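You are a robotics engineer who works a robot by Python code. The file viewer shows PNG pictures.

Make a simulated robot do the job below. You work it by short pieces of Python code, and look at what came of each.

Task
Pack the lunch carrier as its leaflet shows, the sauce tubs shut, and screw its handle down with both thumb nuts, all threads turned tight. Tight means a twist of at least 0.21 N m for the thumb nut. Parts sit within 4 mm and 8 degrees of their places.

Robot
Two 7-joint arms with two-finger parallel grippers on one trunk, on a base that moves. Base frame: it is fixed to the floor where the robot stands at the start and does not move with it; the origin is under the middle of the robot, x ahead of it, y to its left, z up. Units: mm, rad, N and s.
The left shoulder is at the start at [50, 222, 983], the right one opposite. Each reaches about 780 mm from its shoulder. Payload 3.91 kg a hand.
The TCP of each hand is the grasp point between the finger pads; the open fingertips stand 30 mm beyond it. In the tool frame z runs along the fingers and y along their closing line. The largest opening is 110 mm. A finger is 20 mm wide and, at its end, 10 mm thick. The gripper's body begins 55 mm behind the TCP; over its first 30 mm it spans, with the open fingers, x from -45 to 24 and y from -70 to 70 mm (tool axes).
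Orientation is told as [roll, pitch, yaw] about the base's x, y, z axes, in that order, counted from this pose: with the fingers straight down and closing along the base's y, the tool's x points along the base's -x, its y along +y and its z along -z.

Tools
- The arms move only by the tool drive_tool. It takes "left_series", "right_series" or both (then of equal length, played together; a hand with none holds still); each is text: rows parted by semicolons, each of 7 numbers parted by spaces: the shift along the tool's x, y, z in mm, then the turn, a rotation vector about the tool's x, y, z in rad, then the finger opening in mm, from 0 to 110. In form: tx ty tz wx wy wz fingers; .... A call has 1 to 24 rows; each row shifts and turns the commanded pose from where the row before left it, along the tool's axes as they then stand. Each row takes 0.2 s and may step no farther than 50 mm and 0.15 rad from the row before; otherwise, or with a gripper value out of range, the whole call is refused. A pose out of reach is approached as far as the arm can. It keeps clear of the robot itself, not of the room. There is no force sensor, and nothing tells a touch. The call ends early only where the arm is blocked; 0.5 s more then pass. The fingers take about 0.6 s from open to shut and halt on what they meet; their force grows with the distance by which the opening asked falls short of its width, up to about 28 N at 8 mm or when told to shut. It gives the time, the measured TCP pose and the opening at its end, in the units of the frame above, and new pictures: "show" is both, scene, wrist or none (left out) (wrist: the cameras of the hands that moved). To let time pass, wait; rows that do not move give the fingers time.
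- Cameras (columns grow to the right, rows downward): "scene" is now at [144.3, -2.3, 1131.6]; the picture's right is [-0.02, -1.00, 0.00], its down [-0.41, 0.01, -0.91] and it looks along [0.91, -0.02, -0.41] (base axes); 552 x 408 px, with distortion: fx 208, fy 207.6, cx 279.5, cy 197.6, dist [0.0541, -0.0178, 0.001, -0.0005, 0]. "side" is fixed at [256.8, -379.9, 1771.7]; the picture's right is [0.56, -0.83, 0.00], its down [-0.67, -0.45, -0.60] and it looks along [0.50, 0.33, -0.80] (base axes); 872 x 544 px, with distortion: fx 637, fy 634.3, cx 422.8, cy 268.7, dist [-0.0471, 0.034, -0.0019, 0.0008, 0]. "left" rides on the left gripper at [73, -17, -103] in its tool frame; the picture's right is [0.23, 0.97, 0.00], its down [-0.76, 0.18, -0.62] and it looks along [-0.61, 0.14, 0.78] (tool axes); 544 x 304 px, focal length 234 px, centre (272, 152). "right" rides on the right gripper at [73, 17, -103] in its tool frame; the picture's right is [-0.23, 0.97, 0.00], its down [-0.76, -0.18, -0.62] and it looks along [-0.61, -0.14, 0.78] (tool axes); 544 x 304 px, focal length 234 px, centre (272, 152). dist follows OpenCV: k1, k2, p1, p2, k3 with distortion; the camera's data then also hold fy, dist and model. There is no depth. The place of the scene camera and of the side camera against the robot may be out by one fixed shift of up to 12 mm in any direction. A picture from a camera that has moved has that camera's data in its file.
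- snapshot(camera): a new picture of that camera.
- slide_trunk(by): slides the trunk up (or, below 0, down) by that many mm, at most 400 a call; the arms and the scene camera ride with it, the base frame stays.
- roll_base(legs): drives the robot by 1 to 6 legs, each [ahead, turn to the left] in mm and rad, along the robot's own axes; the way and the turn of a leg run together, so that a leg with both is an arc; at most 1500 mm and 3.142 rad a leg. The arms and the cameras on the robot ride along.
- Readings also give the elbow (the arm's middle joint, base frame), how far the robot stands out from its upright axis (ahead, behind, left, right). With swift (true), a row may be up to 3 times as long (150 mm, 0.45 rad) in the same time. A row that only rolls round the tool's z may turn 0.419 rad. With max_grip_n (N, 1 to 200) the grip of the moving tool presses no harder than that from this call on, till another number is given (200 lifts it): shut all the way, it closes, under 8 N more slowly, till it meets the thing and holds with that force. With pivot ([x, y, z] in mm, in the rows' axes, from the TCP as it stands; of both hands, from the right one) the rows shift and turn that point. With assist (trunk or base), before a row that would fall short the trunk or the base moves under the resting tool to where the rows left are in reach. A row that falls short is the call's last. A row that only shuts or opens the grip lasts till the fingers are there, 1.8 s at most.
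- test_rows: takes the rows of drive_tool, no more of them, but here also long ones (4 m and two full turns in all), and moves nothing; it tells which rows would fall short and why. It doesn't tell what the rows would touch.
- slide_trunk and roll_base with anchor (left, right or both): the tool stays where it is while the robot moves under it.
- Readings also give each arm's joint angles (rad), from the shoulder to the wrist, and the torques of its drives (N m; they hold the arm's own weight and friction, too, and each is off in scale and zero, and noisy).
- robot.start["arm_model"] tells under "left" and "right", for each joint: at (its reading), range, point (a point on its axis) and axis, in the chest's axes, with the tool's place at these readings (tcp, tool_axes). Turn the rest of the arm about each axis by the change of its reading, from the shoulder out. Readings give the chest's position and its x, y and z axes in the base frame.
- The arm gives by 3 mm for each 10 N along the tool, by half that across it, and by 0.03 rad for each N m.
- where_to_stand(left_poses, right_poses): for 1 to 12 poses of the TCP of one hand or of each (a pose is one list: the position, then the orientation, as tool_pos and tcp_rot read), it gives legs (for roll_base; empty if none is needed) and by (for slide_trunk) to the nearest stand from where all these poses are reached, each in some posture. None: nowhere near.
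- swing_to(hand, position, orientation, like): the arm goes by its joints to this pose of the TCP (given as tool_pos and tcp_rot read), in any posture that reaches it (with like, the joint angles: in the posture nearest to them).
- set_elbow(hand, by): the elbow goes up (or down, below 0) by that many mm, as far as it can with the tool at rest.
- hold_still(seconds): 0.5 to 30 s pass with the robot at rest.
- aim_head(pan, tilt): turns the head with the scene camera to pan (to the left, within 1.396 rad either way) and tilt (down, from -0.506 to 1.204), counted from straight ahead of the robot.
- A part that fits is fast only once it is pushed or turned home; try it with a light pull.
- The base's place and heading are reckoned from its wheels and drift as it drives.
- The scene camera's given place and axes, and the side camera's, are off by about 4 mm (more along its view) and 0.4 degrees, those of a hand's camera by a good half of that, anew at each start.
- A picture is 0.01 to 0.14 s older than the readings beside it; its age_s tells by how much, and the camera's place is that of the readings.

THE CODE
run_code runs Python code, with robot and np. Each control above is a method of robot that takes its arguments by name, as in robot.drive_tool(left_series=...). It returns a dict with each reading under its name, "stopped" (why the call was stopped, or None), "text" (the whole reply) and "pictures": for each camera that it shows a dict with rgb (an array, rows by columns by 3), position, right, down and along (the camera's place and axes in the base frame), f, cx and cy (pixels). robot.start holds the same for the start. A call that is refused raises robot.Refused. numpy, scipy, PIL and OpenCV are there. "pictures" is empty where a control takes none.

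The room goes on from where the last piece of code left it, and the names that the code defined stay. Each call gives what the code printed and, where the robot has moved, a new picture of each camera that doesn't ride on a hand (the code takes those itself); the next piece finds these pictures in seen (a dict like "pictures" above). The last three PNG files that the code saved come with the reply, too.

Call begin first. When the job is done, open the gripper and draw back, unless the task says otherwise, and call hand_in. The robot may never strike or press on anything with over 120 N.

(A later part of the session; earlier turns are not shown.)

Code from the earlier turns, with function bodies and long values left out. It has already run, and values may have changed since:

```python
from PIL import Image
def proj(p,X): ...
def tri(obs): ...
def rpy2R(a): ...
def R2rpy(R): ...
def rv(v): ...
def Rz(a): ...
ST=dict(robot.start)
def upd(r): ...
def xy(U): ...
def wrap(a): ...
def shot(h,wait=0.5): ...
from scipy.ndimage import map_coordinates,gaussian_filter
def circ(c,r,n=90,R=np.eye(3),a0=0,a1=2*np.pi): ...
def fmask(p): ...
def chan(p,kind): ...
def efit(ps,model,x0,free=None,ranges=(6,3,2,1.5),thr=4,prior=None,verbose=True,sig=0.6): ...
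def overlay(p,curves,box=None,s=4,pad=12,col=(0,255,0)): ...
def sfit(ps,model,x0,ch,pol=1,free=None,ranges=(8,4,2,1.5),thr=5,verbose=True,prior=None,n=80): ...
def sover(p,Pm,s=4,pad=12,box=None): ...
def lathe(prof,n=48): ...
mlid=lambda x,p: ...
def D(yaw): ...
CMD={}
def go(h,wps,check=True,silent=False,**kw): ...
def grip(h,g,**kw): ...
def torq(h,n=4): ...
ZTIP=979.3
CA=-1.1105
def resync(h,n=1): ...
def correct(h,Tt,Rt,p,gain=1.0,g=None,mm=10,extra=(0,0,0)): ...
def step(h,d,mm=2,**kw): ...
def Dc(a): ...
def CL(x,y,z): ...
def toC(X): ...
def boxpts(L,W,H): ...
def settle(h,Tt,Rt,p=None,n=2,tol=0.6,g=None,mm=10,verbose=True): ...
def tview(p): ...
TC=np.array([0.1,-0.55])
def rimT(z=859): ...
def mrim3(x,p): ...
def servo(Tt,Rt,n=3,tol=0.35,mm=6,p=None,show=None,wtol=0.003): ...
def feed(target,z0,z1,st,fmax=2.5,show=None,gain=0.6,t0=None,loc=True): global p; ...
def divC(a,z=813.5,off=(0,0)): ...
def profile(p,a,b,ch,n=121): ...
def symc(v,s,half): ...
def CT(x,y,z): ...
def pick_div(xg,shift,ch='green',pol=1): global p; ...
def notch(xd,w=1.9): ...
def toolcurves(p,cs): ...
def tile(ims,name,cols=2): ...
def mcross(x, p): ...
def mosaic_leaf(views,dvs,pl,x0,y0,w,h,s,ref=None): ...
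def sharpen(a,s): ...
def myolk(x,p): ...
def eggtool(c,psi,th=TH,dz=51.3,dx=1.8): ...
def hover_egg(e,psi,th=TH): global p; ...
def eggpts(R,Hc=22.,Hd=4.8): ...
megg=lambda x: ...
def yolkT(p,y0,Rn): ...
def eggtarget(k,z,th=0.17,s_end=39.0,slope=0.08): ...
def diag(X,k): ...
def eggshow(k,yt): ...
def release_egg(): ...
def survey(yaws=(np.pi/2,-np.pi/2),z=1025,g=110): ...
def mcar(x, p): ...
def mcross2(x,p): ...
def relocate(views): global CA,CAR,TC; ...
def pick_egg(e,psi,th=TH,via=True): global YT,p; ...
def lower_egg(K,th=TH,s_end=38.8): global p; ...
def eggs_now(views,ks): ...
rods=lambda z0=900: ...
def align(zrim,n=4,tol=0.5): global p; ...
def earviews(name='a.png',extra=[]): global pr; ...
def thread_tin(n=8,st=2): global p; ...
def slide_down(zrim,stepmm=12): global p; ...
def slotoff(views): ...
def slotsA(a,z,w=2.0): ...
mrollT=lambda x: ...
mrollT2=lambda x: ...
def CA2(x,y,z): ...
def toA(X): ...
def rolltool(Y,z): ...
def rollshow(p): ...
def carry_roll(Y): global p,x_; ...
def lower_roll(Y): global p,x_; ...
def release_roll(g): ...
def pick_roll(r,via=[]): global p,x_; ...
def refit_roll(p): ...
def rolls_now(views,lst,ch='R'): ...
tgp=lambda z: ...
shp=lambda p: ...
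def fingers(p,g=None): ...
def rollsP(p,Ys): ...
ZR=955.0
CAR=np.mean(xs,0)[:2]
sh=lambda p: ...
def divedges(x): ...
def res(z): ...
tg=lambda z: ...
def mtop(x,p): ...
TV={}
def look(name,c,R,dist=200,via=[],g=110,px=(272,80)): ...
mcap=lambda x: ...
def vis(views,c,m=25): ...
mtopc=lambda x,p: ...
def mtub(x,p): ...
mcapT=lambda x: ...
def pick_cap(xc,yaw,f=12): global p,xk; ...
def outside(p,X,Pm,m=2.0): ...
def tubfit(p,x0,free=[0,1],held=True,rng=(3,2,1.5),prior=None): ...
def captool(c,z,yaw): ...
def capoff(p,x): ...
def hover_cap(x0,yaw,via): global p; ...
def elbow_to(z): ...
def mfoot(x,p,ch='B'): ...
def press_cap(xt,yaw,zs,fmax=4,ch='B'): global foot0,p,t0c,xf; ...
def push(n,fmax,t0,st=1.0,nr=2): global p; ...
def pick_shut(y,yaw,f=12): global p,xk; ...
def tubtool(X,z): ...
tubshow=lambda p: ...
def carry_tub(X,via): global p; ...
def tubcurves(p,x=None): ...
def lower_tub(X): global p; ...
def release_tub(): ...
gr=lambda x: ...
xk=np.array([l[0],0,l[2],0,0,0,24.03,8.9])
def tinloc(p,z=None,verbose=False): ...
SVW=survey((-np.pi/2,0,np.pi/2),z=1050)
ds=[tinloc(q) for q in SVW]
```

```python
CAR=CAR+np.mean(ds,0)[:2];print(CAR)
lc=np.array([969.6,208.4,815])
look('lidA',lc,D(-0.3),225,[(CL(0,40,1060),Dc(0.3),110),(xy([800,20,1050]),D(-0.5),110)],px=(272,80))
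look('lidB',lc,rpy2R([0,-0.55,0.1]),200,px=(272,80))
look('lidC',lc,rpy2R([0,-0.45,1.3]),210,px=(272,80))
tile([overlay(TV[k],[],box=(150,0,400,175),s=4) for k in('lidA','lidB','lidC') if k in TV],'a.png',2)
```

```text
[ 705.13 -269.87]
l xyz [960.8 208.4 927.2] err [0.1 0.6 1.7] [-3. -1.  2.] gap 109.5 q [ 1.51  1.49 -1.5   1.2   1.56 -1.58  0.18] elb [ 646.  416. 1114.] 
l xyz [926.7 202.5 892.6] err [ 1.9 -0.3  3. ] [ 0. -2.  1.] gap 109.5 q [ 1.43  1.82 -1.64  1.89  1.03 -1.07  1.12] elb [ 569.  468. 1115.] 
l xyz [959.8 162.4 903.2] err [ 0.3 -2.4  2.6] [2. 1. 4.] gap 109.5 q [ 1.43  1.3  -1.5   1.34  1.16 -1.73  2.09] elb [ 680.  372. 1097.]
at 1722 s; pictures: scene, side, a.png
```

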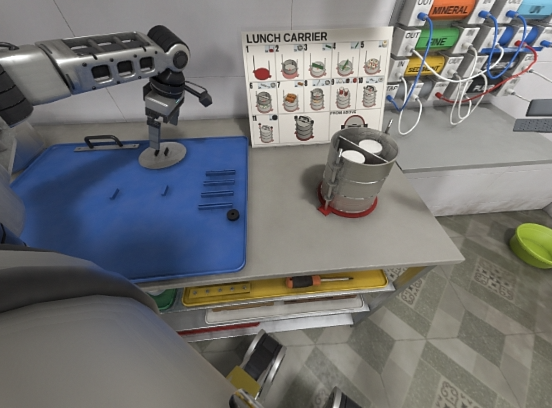

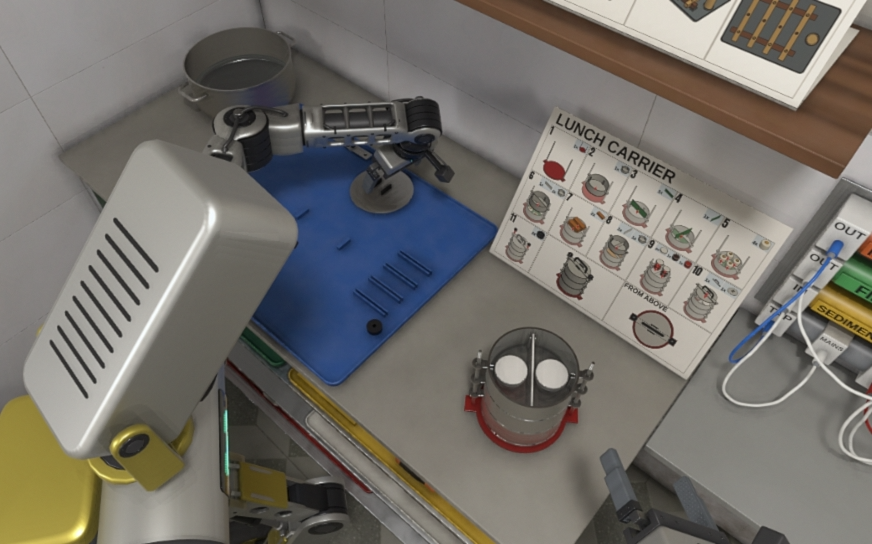

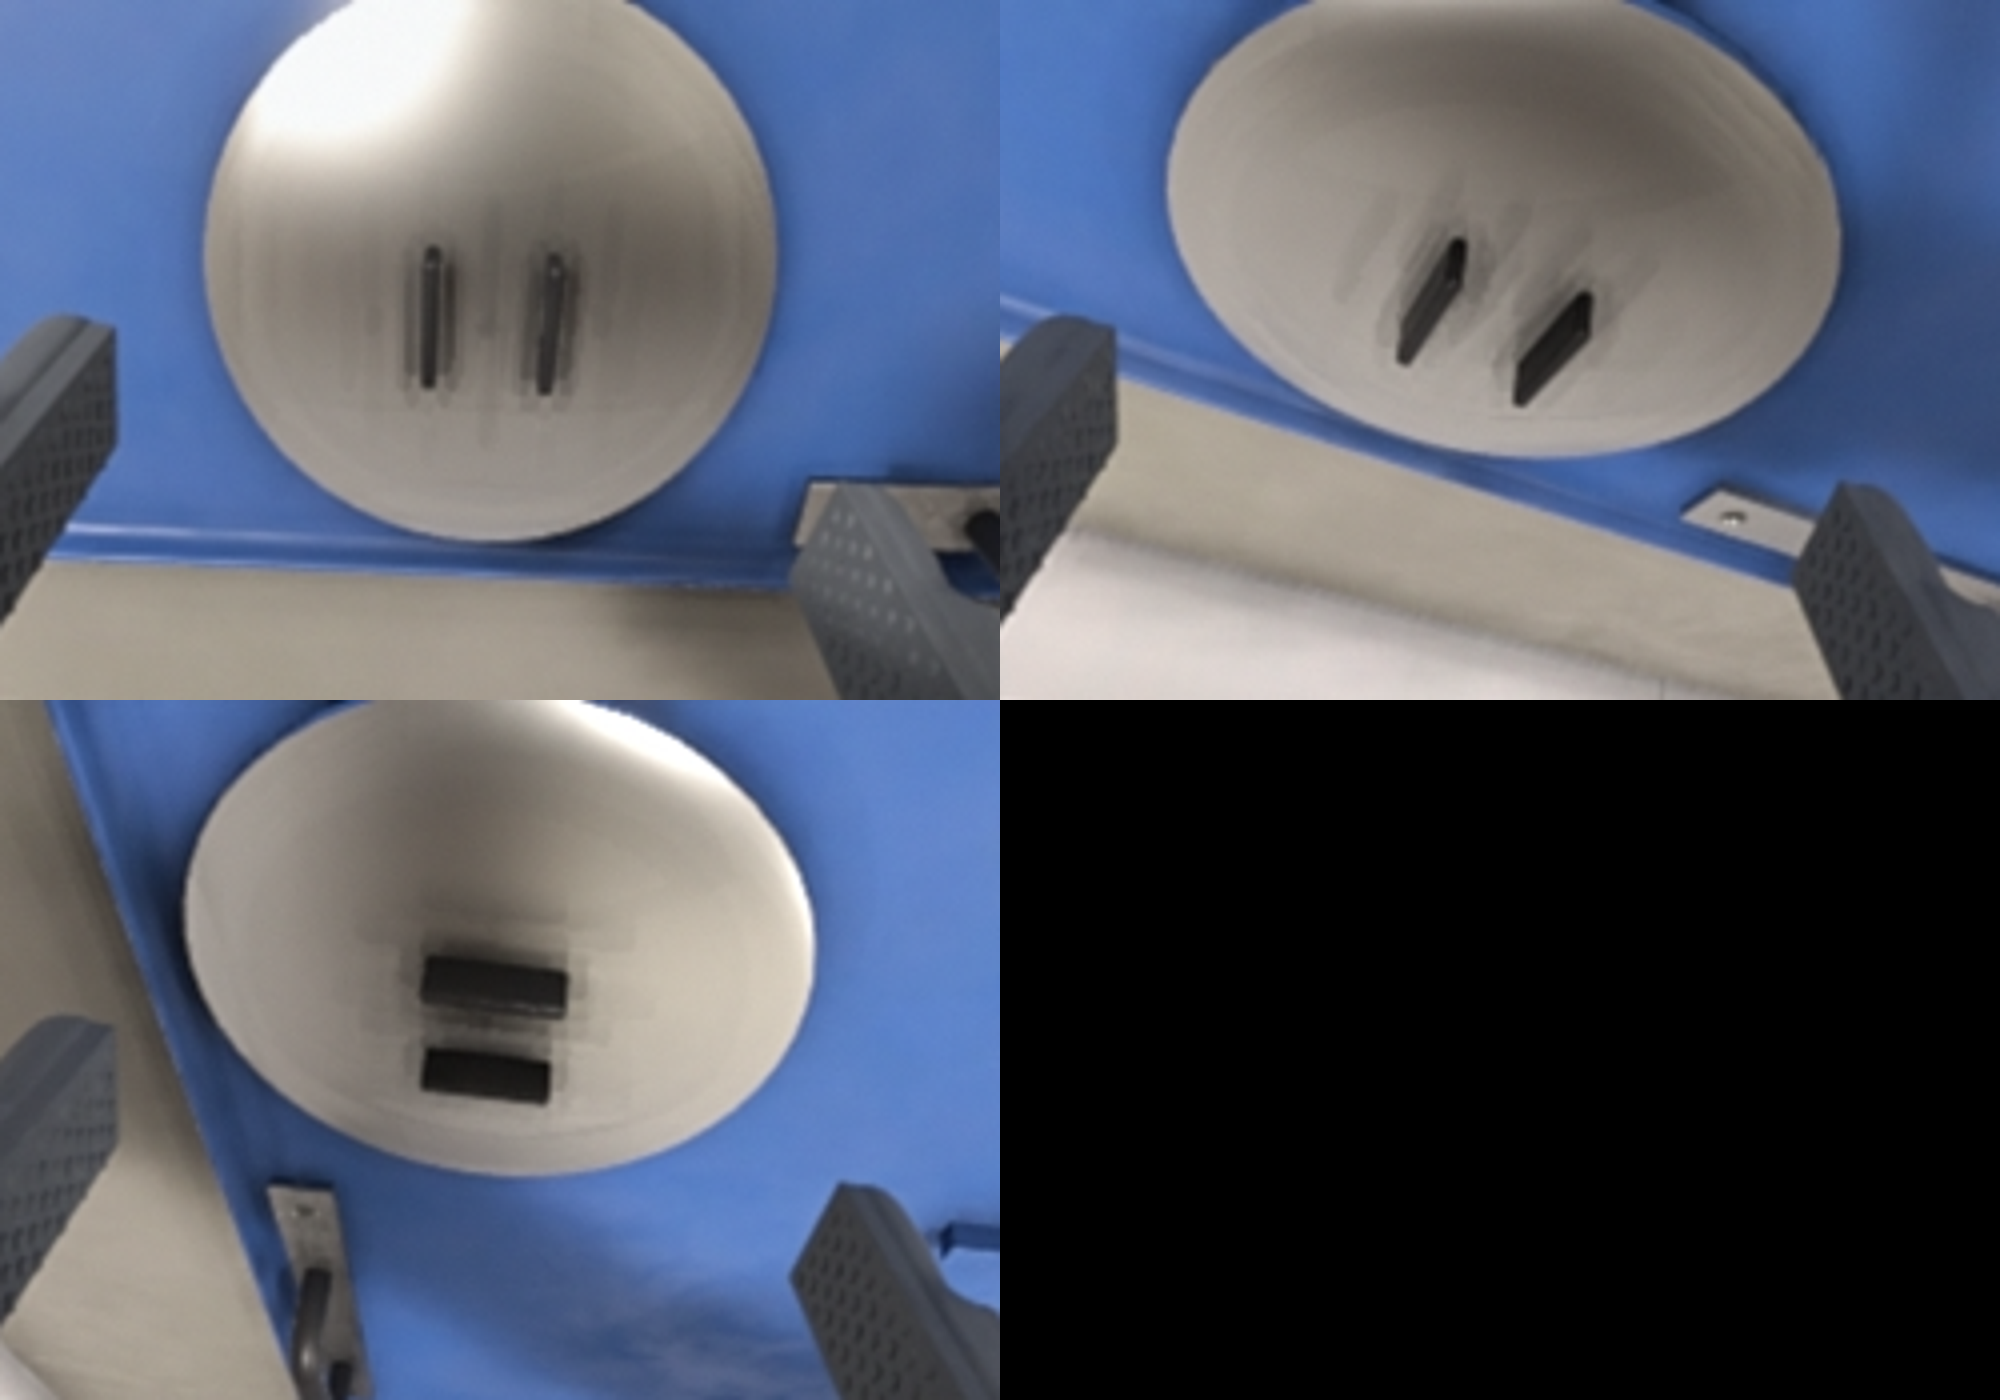

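```python
LVW=[TV[k] for k in('lidA','lidB','lidC')]
xl=efit(LVW,mlid,[969.6,208.4,809.6,66],ranges=(4,2,1.5))
A,B,C_=LVW;px=lambda x,y:(x/4+150-0.5,y/4-0.5)
e1=tri([(A,*px(428,386)),(B,*px(405,362))]);e2=tri([(A,*px(544,393)),(B,*px(520,404))]);e3=tri([(A,*px(432,265)),(B,*px(455,272))]);print(e1,e2,e3)
yaw0=np.arctan2(*(e1[0]-e3[0])[1::-1]);print(yaw0)
mrib=lambda x:boxpts(x[4],x[5],x[6])@Rz(x[3]).T+x[:3]
ribs=[]
for e in(e1,e2):
    c=e[0]-15*np.array([np.cos(yaw0),np.sin(yaw0),0]);x=sfit(LVW,mrib,[c[0],c[1],e[0][2]-11,yaw0,30,4,11],'gray',-1,ranges=(3,2,1.5),thr=12,n=60);ribs.append(x)
print((ribs[0][:2]+ribs[1][:2])/2,np.linalg.norm(ribs[0][:2]-ribs[1][:2]),np.arctan2(*(ribs[1][:2]-ribs[0][:2])[::-1])-np.pi/2)
tile([sover(q,mrib(x),s=10) for x in ribs for q in LVW]+[overlay(q,mlid(xl,q),s=3) for q in LVW],'a.png',3)
```

```text
fit [969.785, 208.451, 811.137, 66.233] n 312 med|r| 0.32 inl 0.73
(array([979.97, 193.39, 826.78]), [0.1, 0.1]) (array([983.62, 219.77, 826.68]), [0.0, 0.0]) (array([954.14, 196.8 , 822.81]), [0.1, 0.1])
-0.13137027997218195
sfit [967.753, 194.89, 815.3, -0.12, 29.197, 3.171, 10.454] n 160 med|r| 0.16 inl 0.91
sfit [971.324, 221.789, 815.215, -0.133, 28.923, 2.773, 10.314] n 153 med|r| 0.19 inl 0.94
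[969.54 208.34] 27.13480097887448 -0.13198652656057908
at 1722 s; pictures: a.png
```

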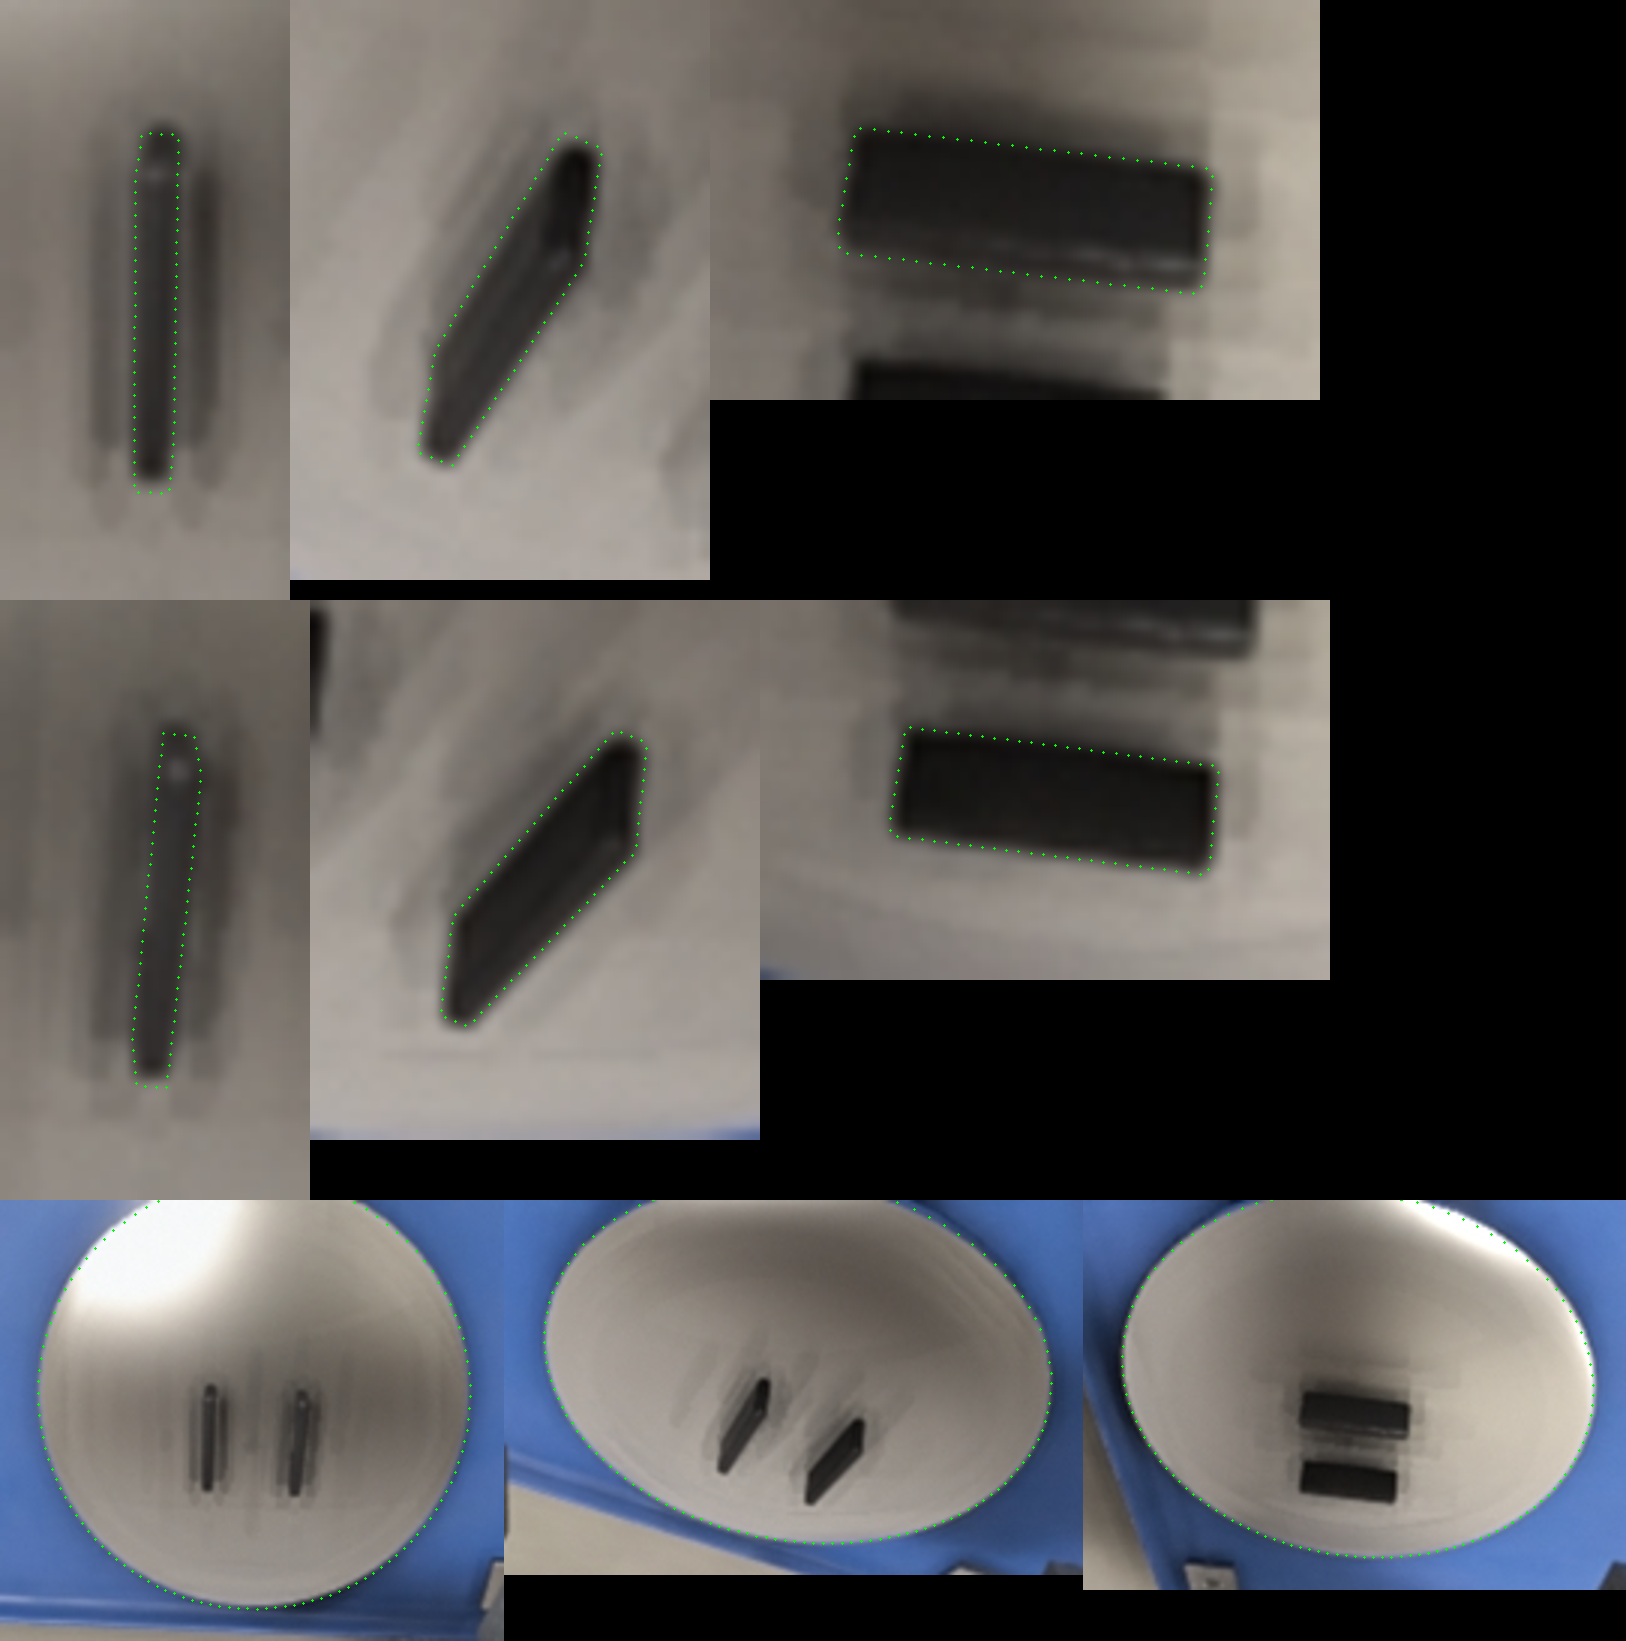

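```python
yawL=-0.131;R=D(yawL);cl=np.array([969.6,208.4])
mdisc=lambda x:lathe([(x[3],0),(x[3],x[4])],96)+x[:3]
xs=sfit(LVW,mdisc,[969.7,208.4,810,65.8,2],'notblue',1,ranges=(3,2,1.5),n=160)
go('left',[(np.r_[cl,905],R,44),(np.r_[cl,870],R,44,15)],max_grip_n=200);resync('left');p=shot('left',0)
def lidfit(p,x0):
    x=sfit([p],mdisc,x0,'notblue',1,free=[0,1,2],ranges=(4,2,1.5),n=160,prior=[3,3,0.8,1,1],verbose=False);return x
y=xs.copy()
for i in range(4):
    y=lidfit(p,y);G=np.r_[y[:2],y[2]-xs[2]+846.8];l=p['R'].T@(G-p['T']);print(y[:3],'lacks',l,'yaw %.4f'%(R2rpy(p['R'])[2]-yawL))
    if abs(l).max()<0.6 or i==3: break
    correct('left',G,R,p,gain=1 if i==0 else 0.7,mm=4);p=shot('left')
ims=[sover(p,mdisc(y),s=3)];l0=p['R'].T@(y[:3]-p['T'])
grip('left',0);step('left',[0,0,10],mm=3);step('left',[0,0,20],mm=8);p=shot('left');print(p['gap'])
mdiscT=lambda x:(mdisc([0,0,0,xs[3],xs[4]])*[1,1,-1])@rv(x[3:6]).T+x[:3]
xL=sfit([tview(p)],mdiscT,np.r_[l0,0,0,0],'notblue',1,ranges=(3,2,1.5),n=160,prior=[2,2,1,0.01,0.02,1e-3]);print(l0)
tile(ims+[sover(tview(p),mdiscT(xL),s=3)],'a.png',1)
```

```text
sfit [969.689, 208.372, 811.163, 66.267, -0.0] n 395 med|r| 0.35 inl 0.69
l xyz [969.8 208.2 871.2] err [ 0.2 -0.2  1.2] [1. 2. 1.] gap 43.4 q [ 1.32  1.43 -1.45  1.11  1.6  -1.44  0.31] elb [ 657.  406. 1098.] 
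[969.31 208.29 809.21] lacks [ 0.66  0.49 26.13] yaw 0.0037
[969.14 208.27 809.51] lacks [-0.03 -0.21 -0.5 ] yaw 0.0048
gap 30.3 
30.3
sfit [0.292, 0.143, 35.35, -0.006, -0.002, -0.0] n 95 med|r| 0.11 inl 1.00
[ 0.21 -0.13 35.13]
at 1732 s; pictures: scene, side, a.png
```

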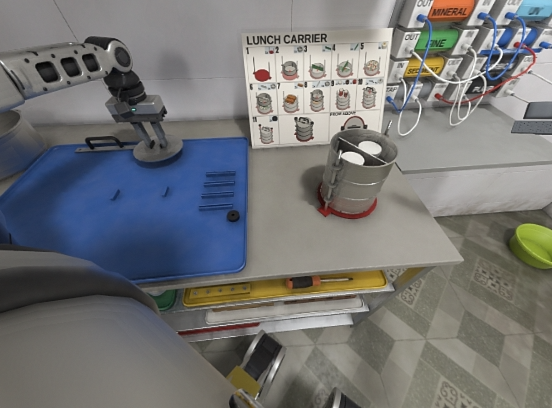

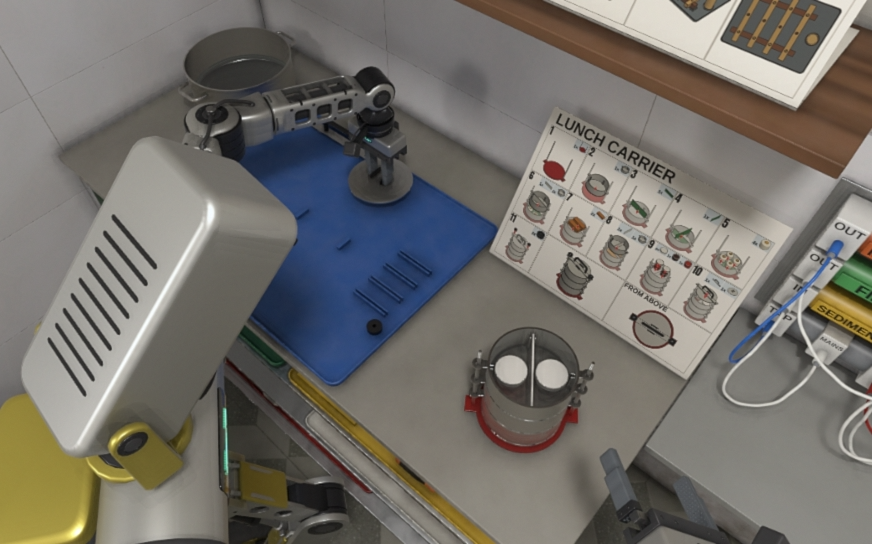

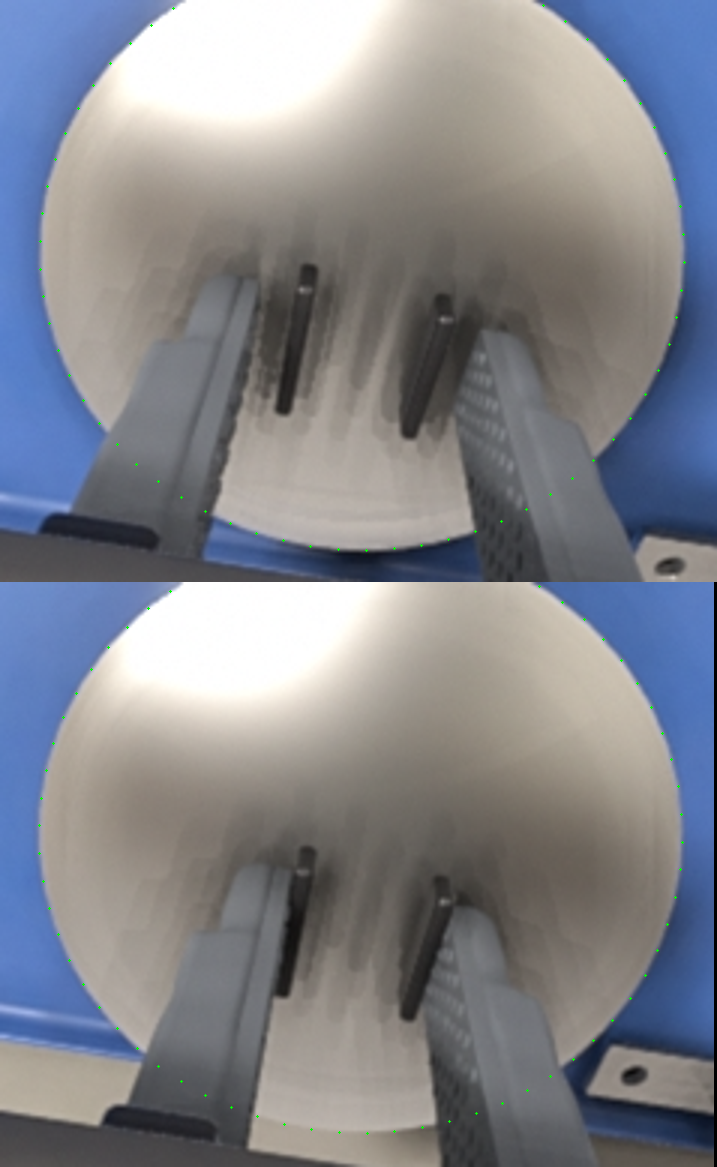

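```python
def lidtool(z,off=(0,0)): R=Dc(0);return CT(off[0],off[1],z)-R@[xL[0],0,xL[2]],R
go('left',[(np.r_[CMD['left'][0][:2],930],None,None,15),([860,30,1000],D(-0.6),None,20),([780,-90,1042],Dc(0),None,20),(*lidtool(1003,(0,60)),None,20)],rad=0.08)
resync('left');LH=[]
def rimfit_held(p,x0,rng=(3,2,1.5,1)):
    Pm=mdiscT(xL)@p['R'].T+p['T'];ks=[outside(p,c[0],Pm,4) for c in mrim3(x0,p)]
    m=lambda x,p:[(c[0][k],c[1][k],c[2],c[3]) for c,k in zip(mrim3(x,p),ks)]
    x=efit([p],m,x0,free=[0,1,2],ranges=rng,prior=[2,2,0.7,1,1]);return x,m(x,p)
ims=[]
for off in((0,60),(0,-60)):
    go('left',[(*lidtool(1003,off),None,20)],silent=True);p=shot('left');x,m=rimfit_held(p,np.r_[CAR,ZR,65.5,62]);LH.append(x);ims.append(overlay(p,m,box=(60,0,480,210),s=3))
go('left',[(*lidtool(1003),None,20)],silent=True);p=shot('left');p=settle('left',*lidtool(975),p,n=2)
pr=shot('right',0)
ims+=[overlay(p,[circ(r,3,12) for r in (CL(78.4,0,ZTIP),CL(-78.4,0,ZTIP))],box=(60,0,480,210),s=3)]
tile(ims,'a.png',1)
```

```text
l xyz [ 755.5 -242.  1036.4] err [-3.1  0.7 -2. ] [ 1. -5.  1.] gap 30.3 q [ 1.74  0.47 -1.47  1.26  1.65 -1.79  0.48] elb [ 721.  137. 1163.] 
fit [705.046, -269.829, 955.028, 65.5, 62.0] n 88 med|r| 0.08 inl 1.00
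fit [705.366, -269.144, 953.241, 65.5, 62.0] n 129 med|r| 0.28 inl 0.94
settled, lacks [ 0.04 -1.37  0.39] [-0.9  4.6  8. ]
at 1747 s; pictures: scene, side, a.png
```

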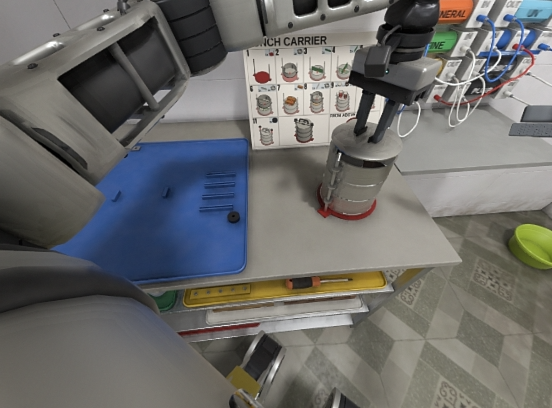

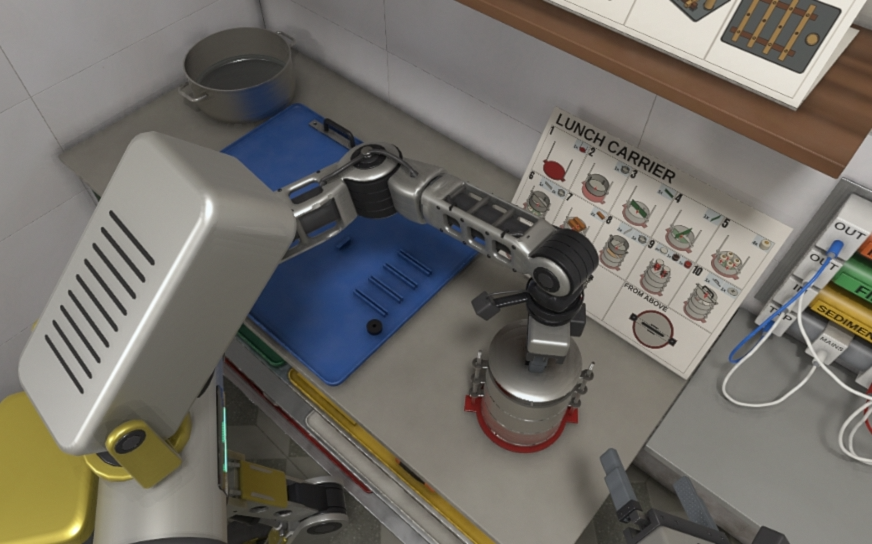

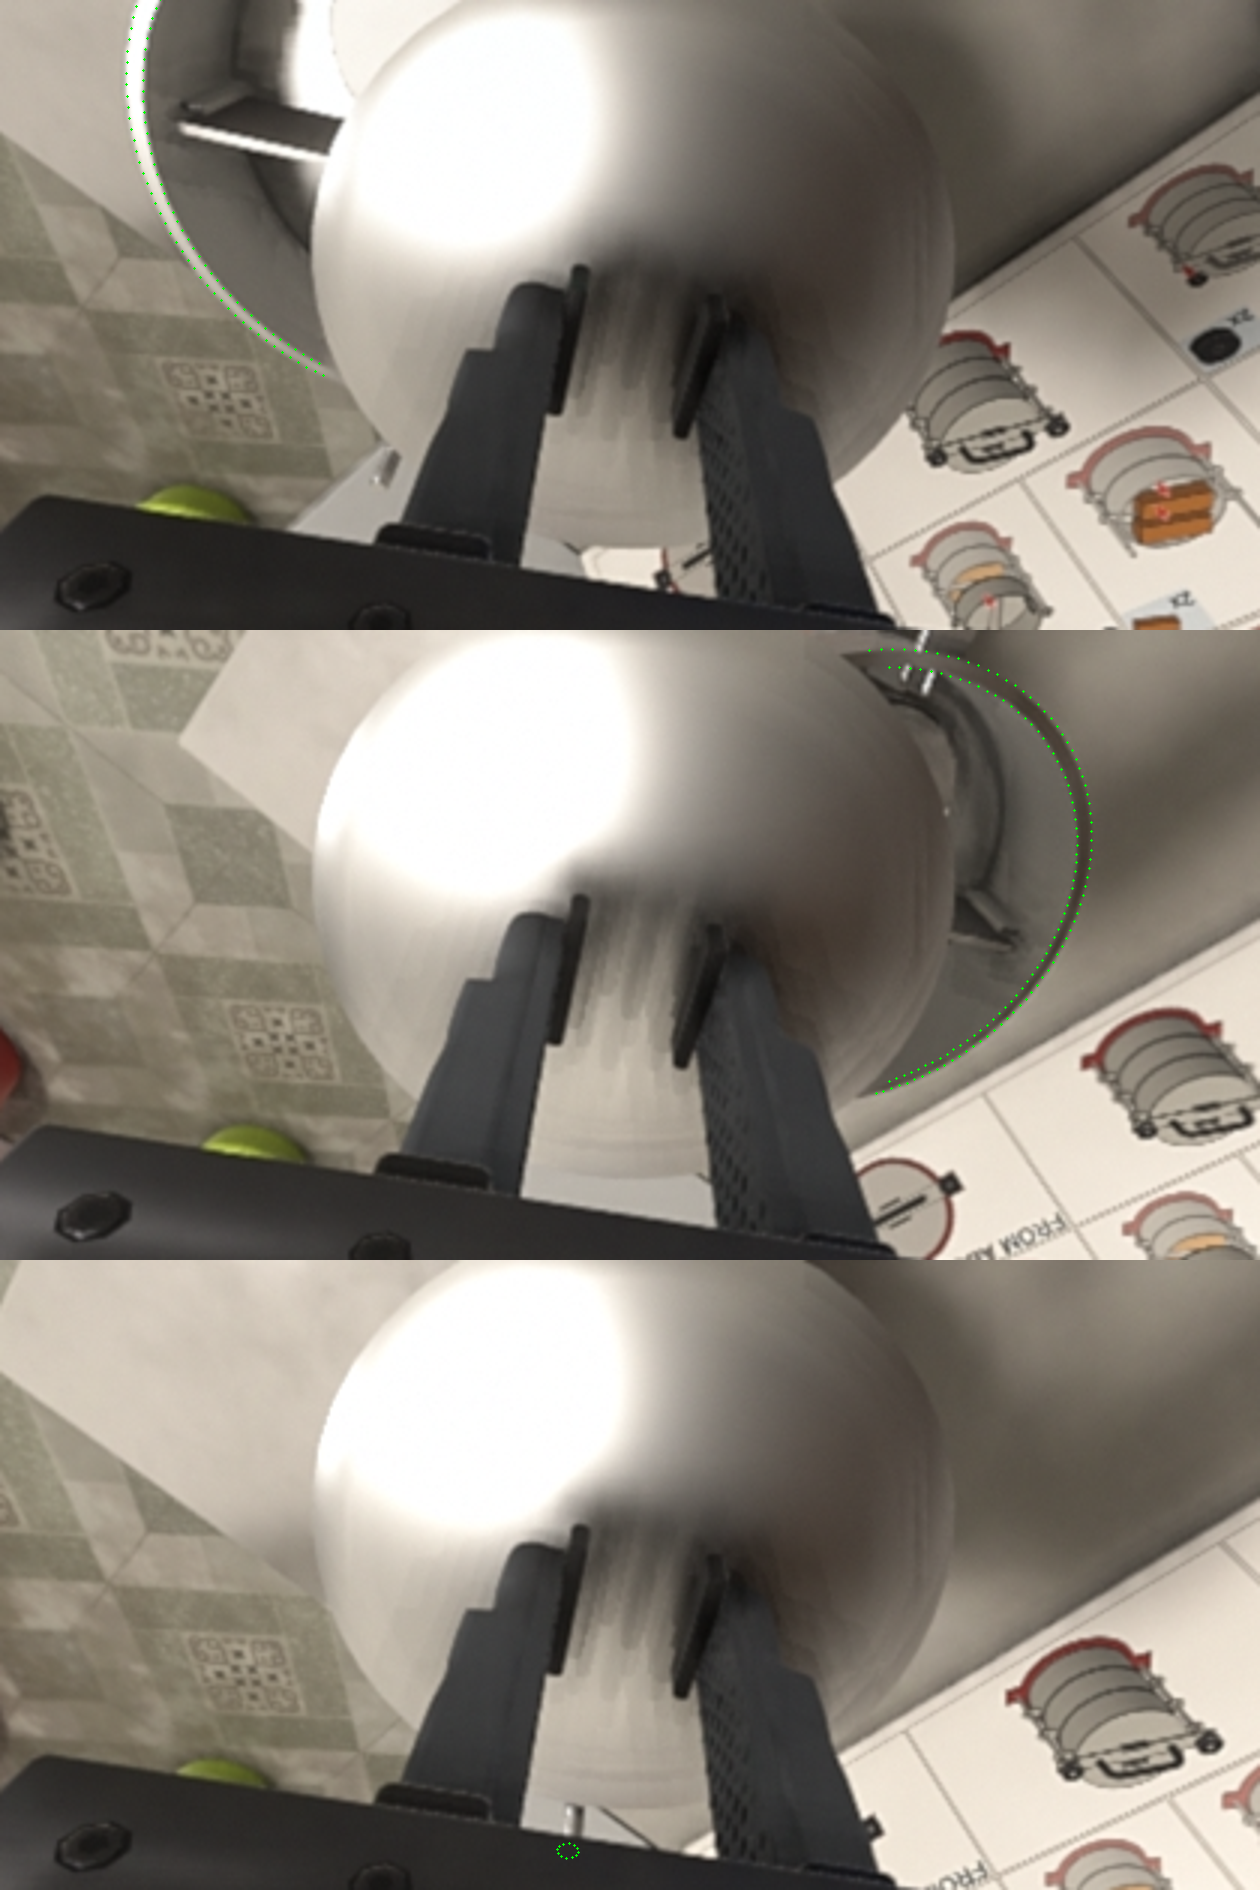

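```python
CAR=np.array([705.15,-269.7])
lidshow=lambda p:np.r_[toC(p['T']+p['R']@[xL[0],0,xL[2]]),1000*wrap(R2rpy(p['R'])[2]-CA)]
t0=torq('left',3)
ok=feed(lidtool,975,964,2.75,show=lidshow,t0=t0,gain=0.5,fmax=2,loc=False)
if ok: ok=feed(lidtool,964,951,1.0,show=lidshow,t0=torq('left',3),gain=0.35,fmax=4,loc=False)
pr=shot('right',0)
tile([overlay(pr,[],box=(190,30,330,160),s=7),np.array(Image.fromarray(robot.snapshot(camera='scene')['pictures']['scene']['rgb']).crop((315,100,415,200)).resize((910,910),Image.BICUBIC))],'a.png',2)
```

```text
z 972.2 F [-0.2 -0.5 -0.1] [ -0.5  -0.5 971.8   1.3]
z 969.5 F [-0.3 -0.2 -0.3] [ -0.5   0.2 968.3   1.9]
z 966.8 F [ 0.1 -0.2 -0.1] [  0.5   0.  964.9  -0.1]
z 964.0 F [ 0.  -0.1 -0.2] [  0.4   0.5 962.6   0.2]
z 963.0 F [ 0.1 -0.2 -0.3] [  0.6  -0.2 962.6   1.2]
z 962.0 F [-0.2  0.   0.2] [ -0.3  -0.4 961.2   1.7]
z 961.0 F [ 0.1 -0.3 -0.3] [ -0.3  -0.9 960.7   0.5]
z 960.0 F [ 0.1 -0.1 -0.4] [  0.2   0.5 959.4   1.4]
z 959.0 F [-0.  -0.   0.2] [  0.6  -0.5 959.   -7.4]
z 958.0 F [ 0.   0.1 -0.2] [ -0.5   0.1 957.7  -0.4]
z 957.0 F [ 0.1 -0.1 -0.3] [ -0.2  -0.7 955.9   1.5]
z 956.0 F [0.8 0.  1.4] [  0.4  -0.6 955.9   1. ]
z 955.0 F [ 1.9 -1.3  2.8] [ -0.6  -0.2 955.6  -0.6]
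z 954.0 F [ 0.9 -0.6  4.9] [ -0.2   0.1 955.4  -0.2]
at 1772 s; pictures: scene, side, a.png
```

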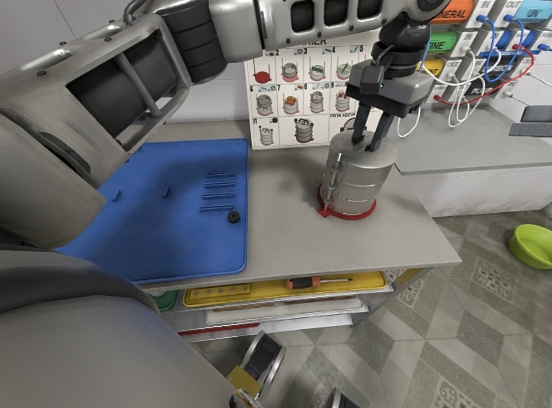

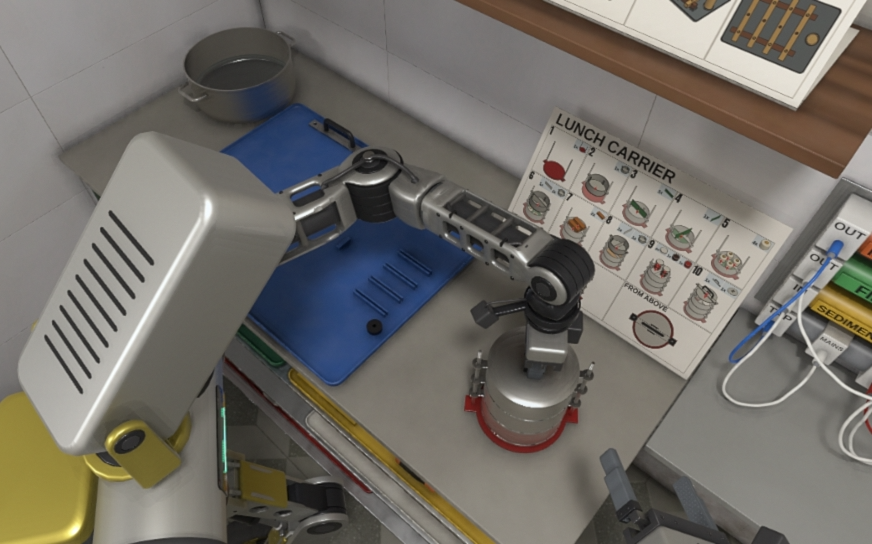

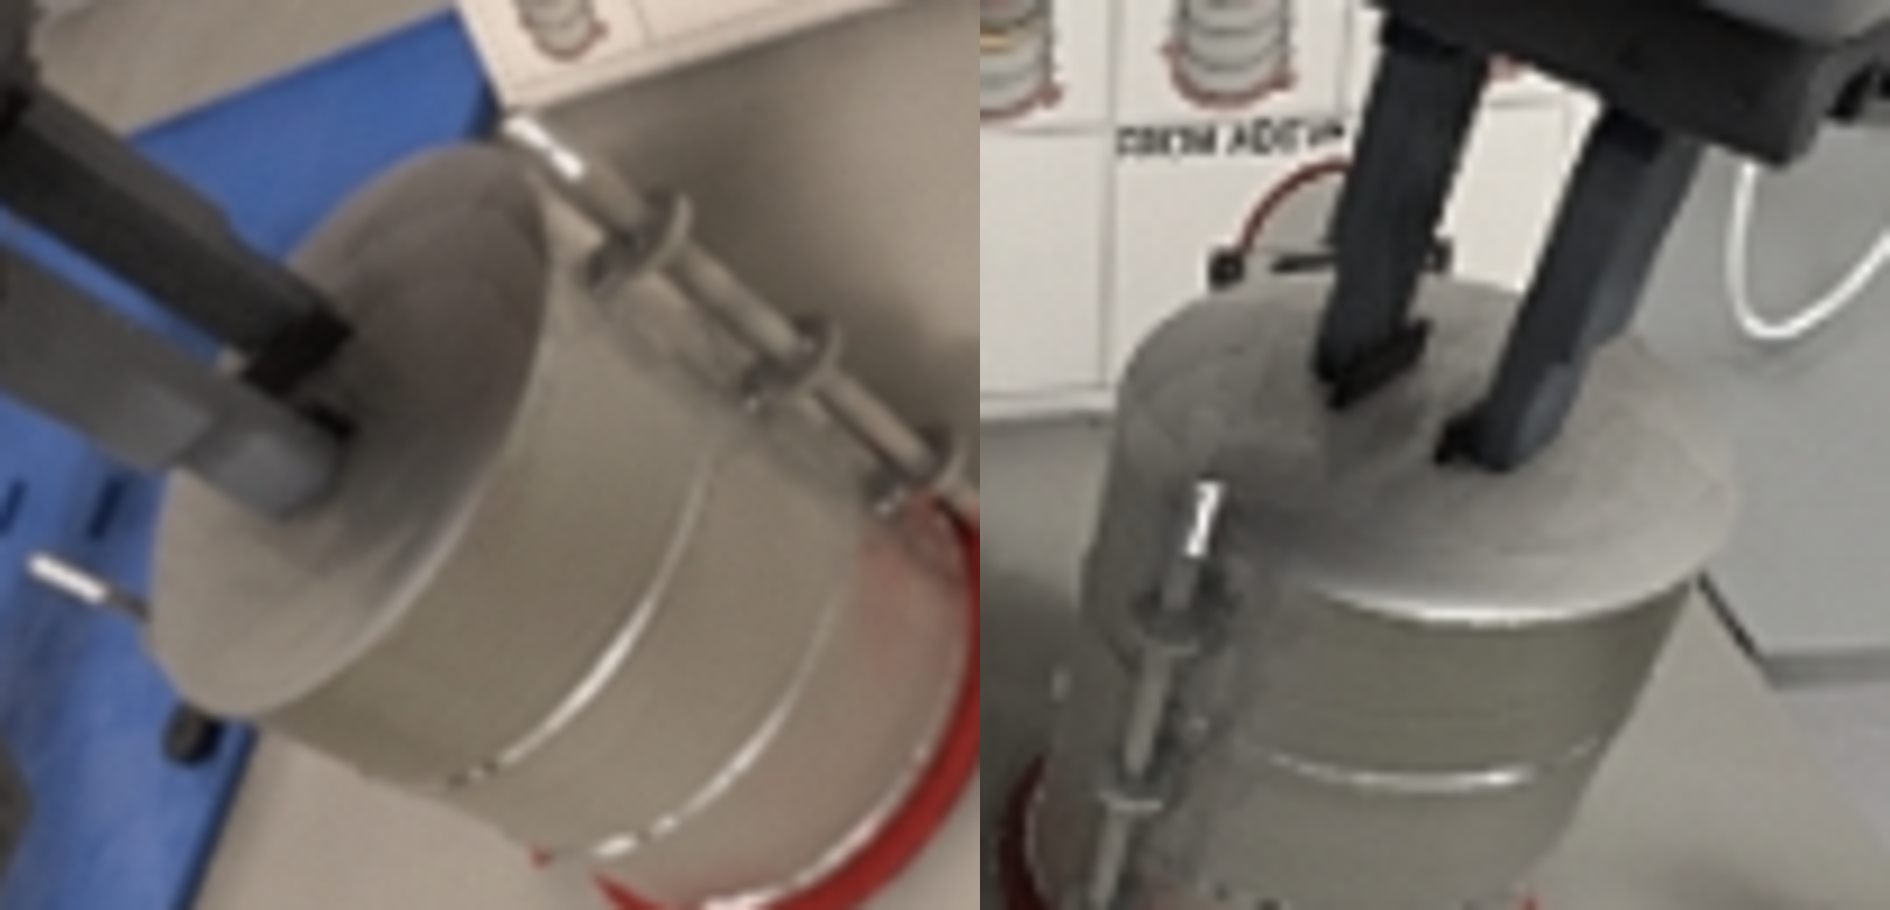

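```python
t0=torq('left',2);push(3,6,t0)
step('left',[0,0,5],mm=2);grip('left',44);step('left',[0,0,20],mm=6);go('left',[(np.r_[CMD['left'][0][:2],1050],None,90,25)],silent=True)
SVW=survey((-np.pi/2,0,np.pi/2),z=1062)
ZL=955.6
def lidloc(q):
    c=CT(0,0,ZL);x=efit([q],lambda x,p:[(*circ(x[:3],66.2,160),'gray',0)],c,ranges=(4,2,1.5),prior=[2,2,0.7],verbose=False);return x-c
ds=[lidloc(q) for q in SVW];print(np.round(ds,2))
mribs=lambda c,a,s:boxpts(29,3,10.4)@Rz(a).T+c+Rz(a)@[0,s*13.55,0]
tile([overlay(q,[circ(CT(0,0,ZL)+d,66.2,90)]+[mribs(CT(0,0,ZL+5.3)+d,CA,s) for s in(1,-1)]+[circ(CL(s*78.4,0,ZTIP)+d,2.2,12) for s in(1,-1)],box=(130,0,420,200),s=3.4) for q,d in zip(SVW,ds)],'a.png',2)
```

```text
cmd 988.0 z 990.8 fk 990.7 F [-0.1  0.6  2.3] gap 30.3
cmd 987.0 z 990.8 fk 991.5 F [-1.3  1.3  4. ] gap 30.3
cmd 986.0 z 990.7 fk 991.5 F [-0.   1.   6.1] gap 30.3
gap 44.1 
[[ 0.13  0.53 -0.27]
 [ 0.96 -0.33  0.18]
 [ 0.62  0.65 -0.63]]
at 1792 s; pictures: scene, side, a.png
```

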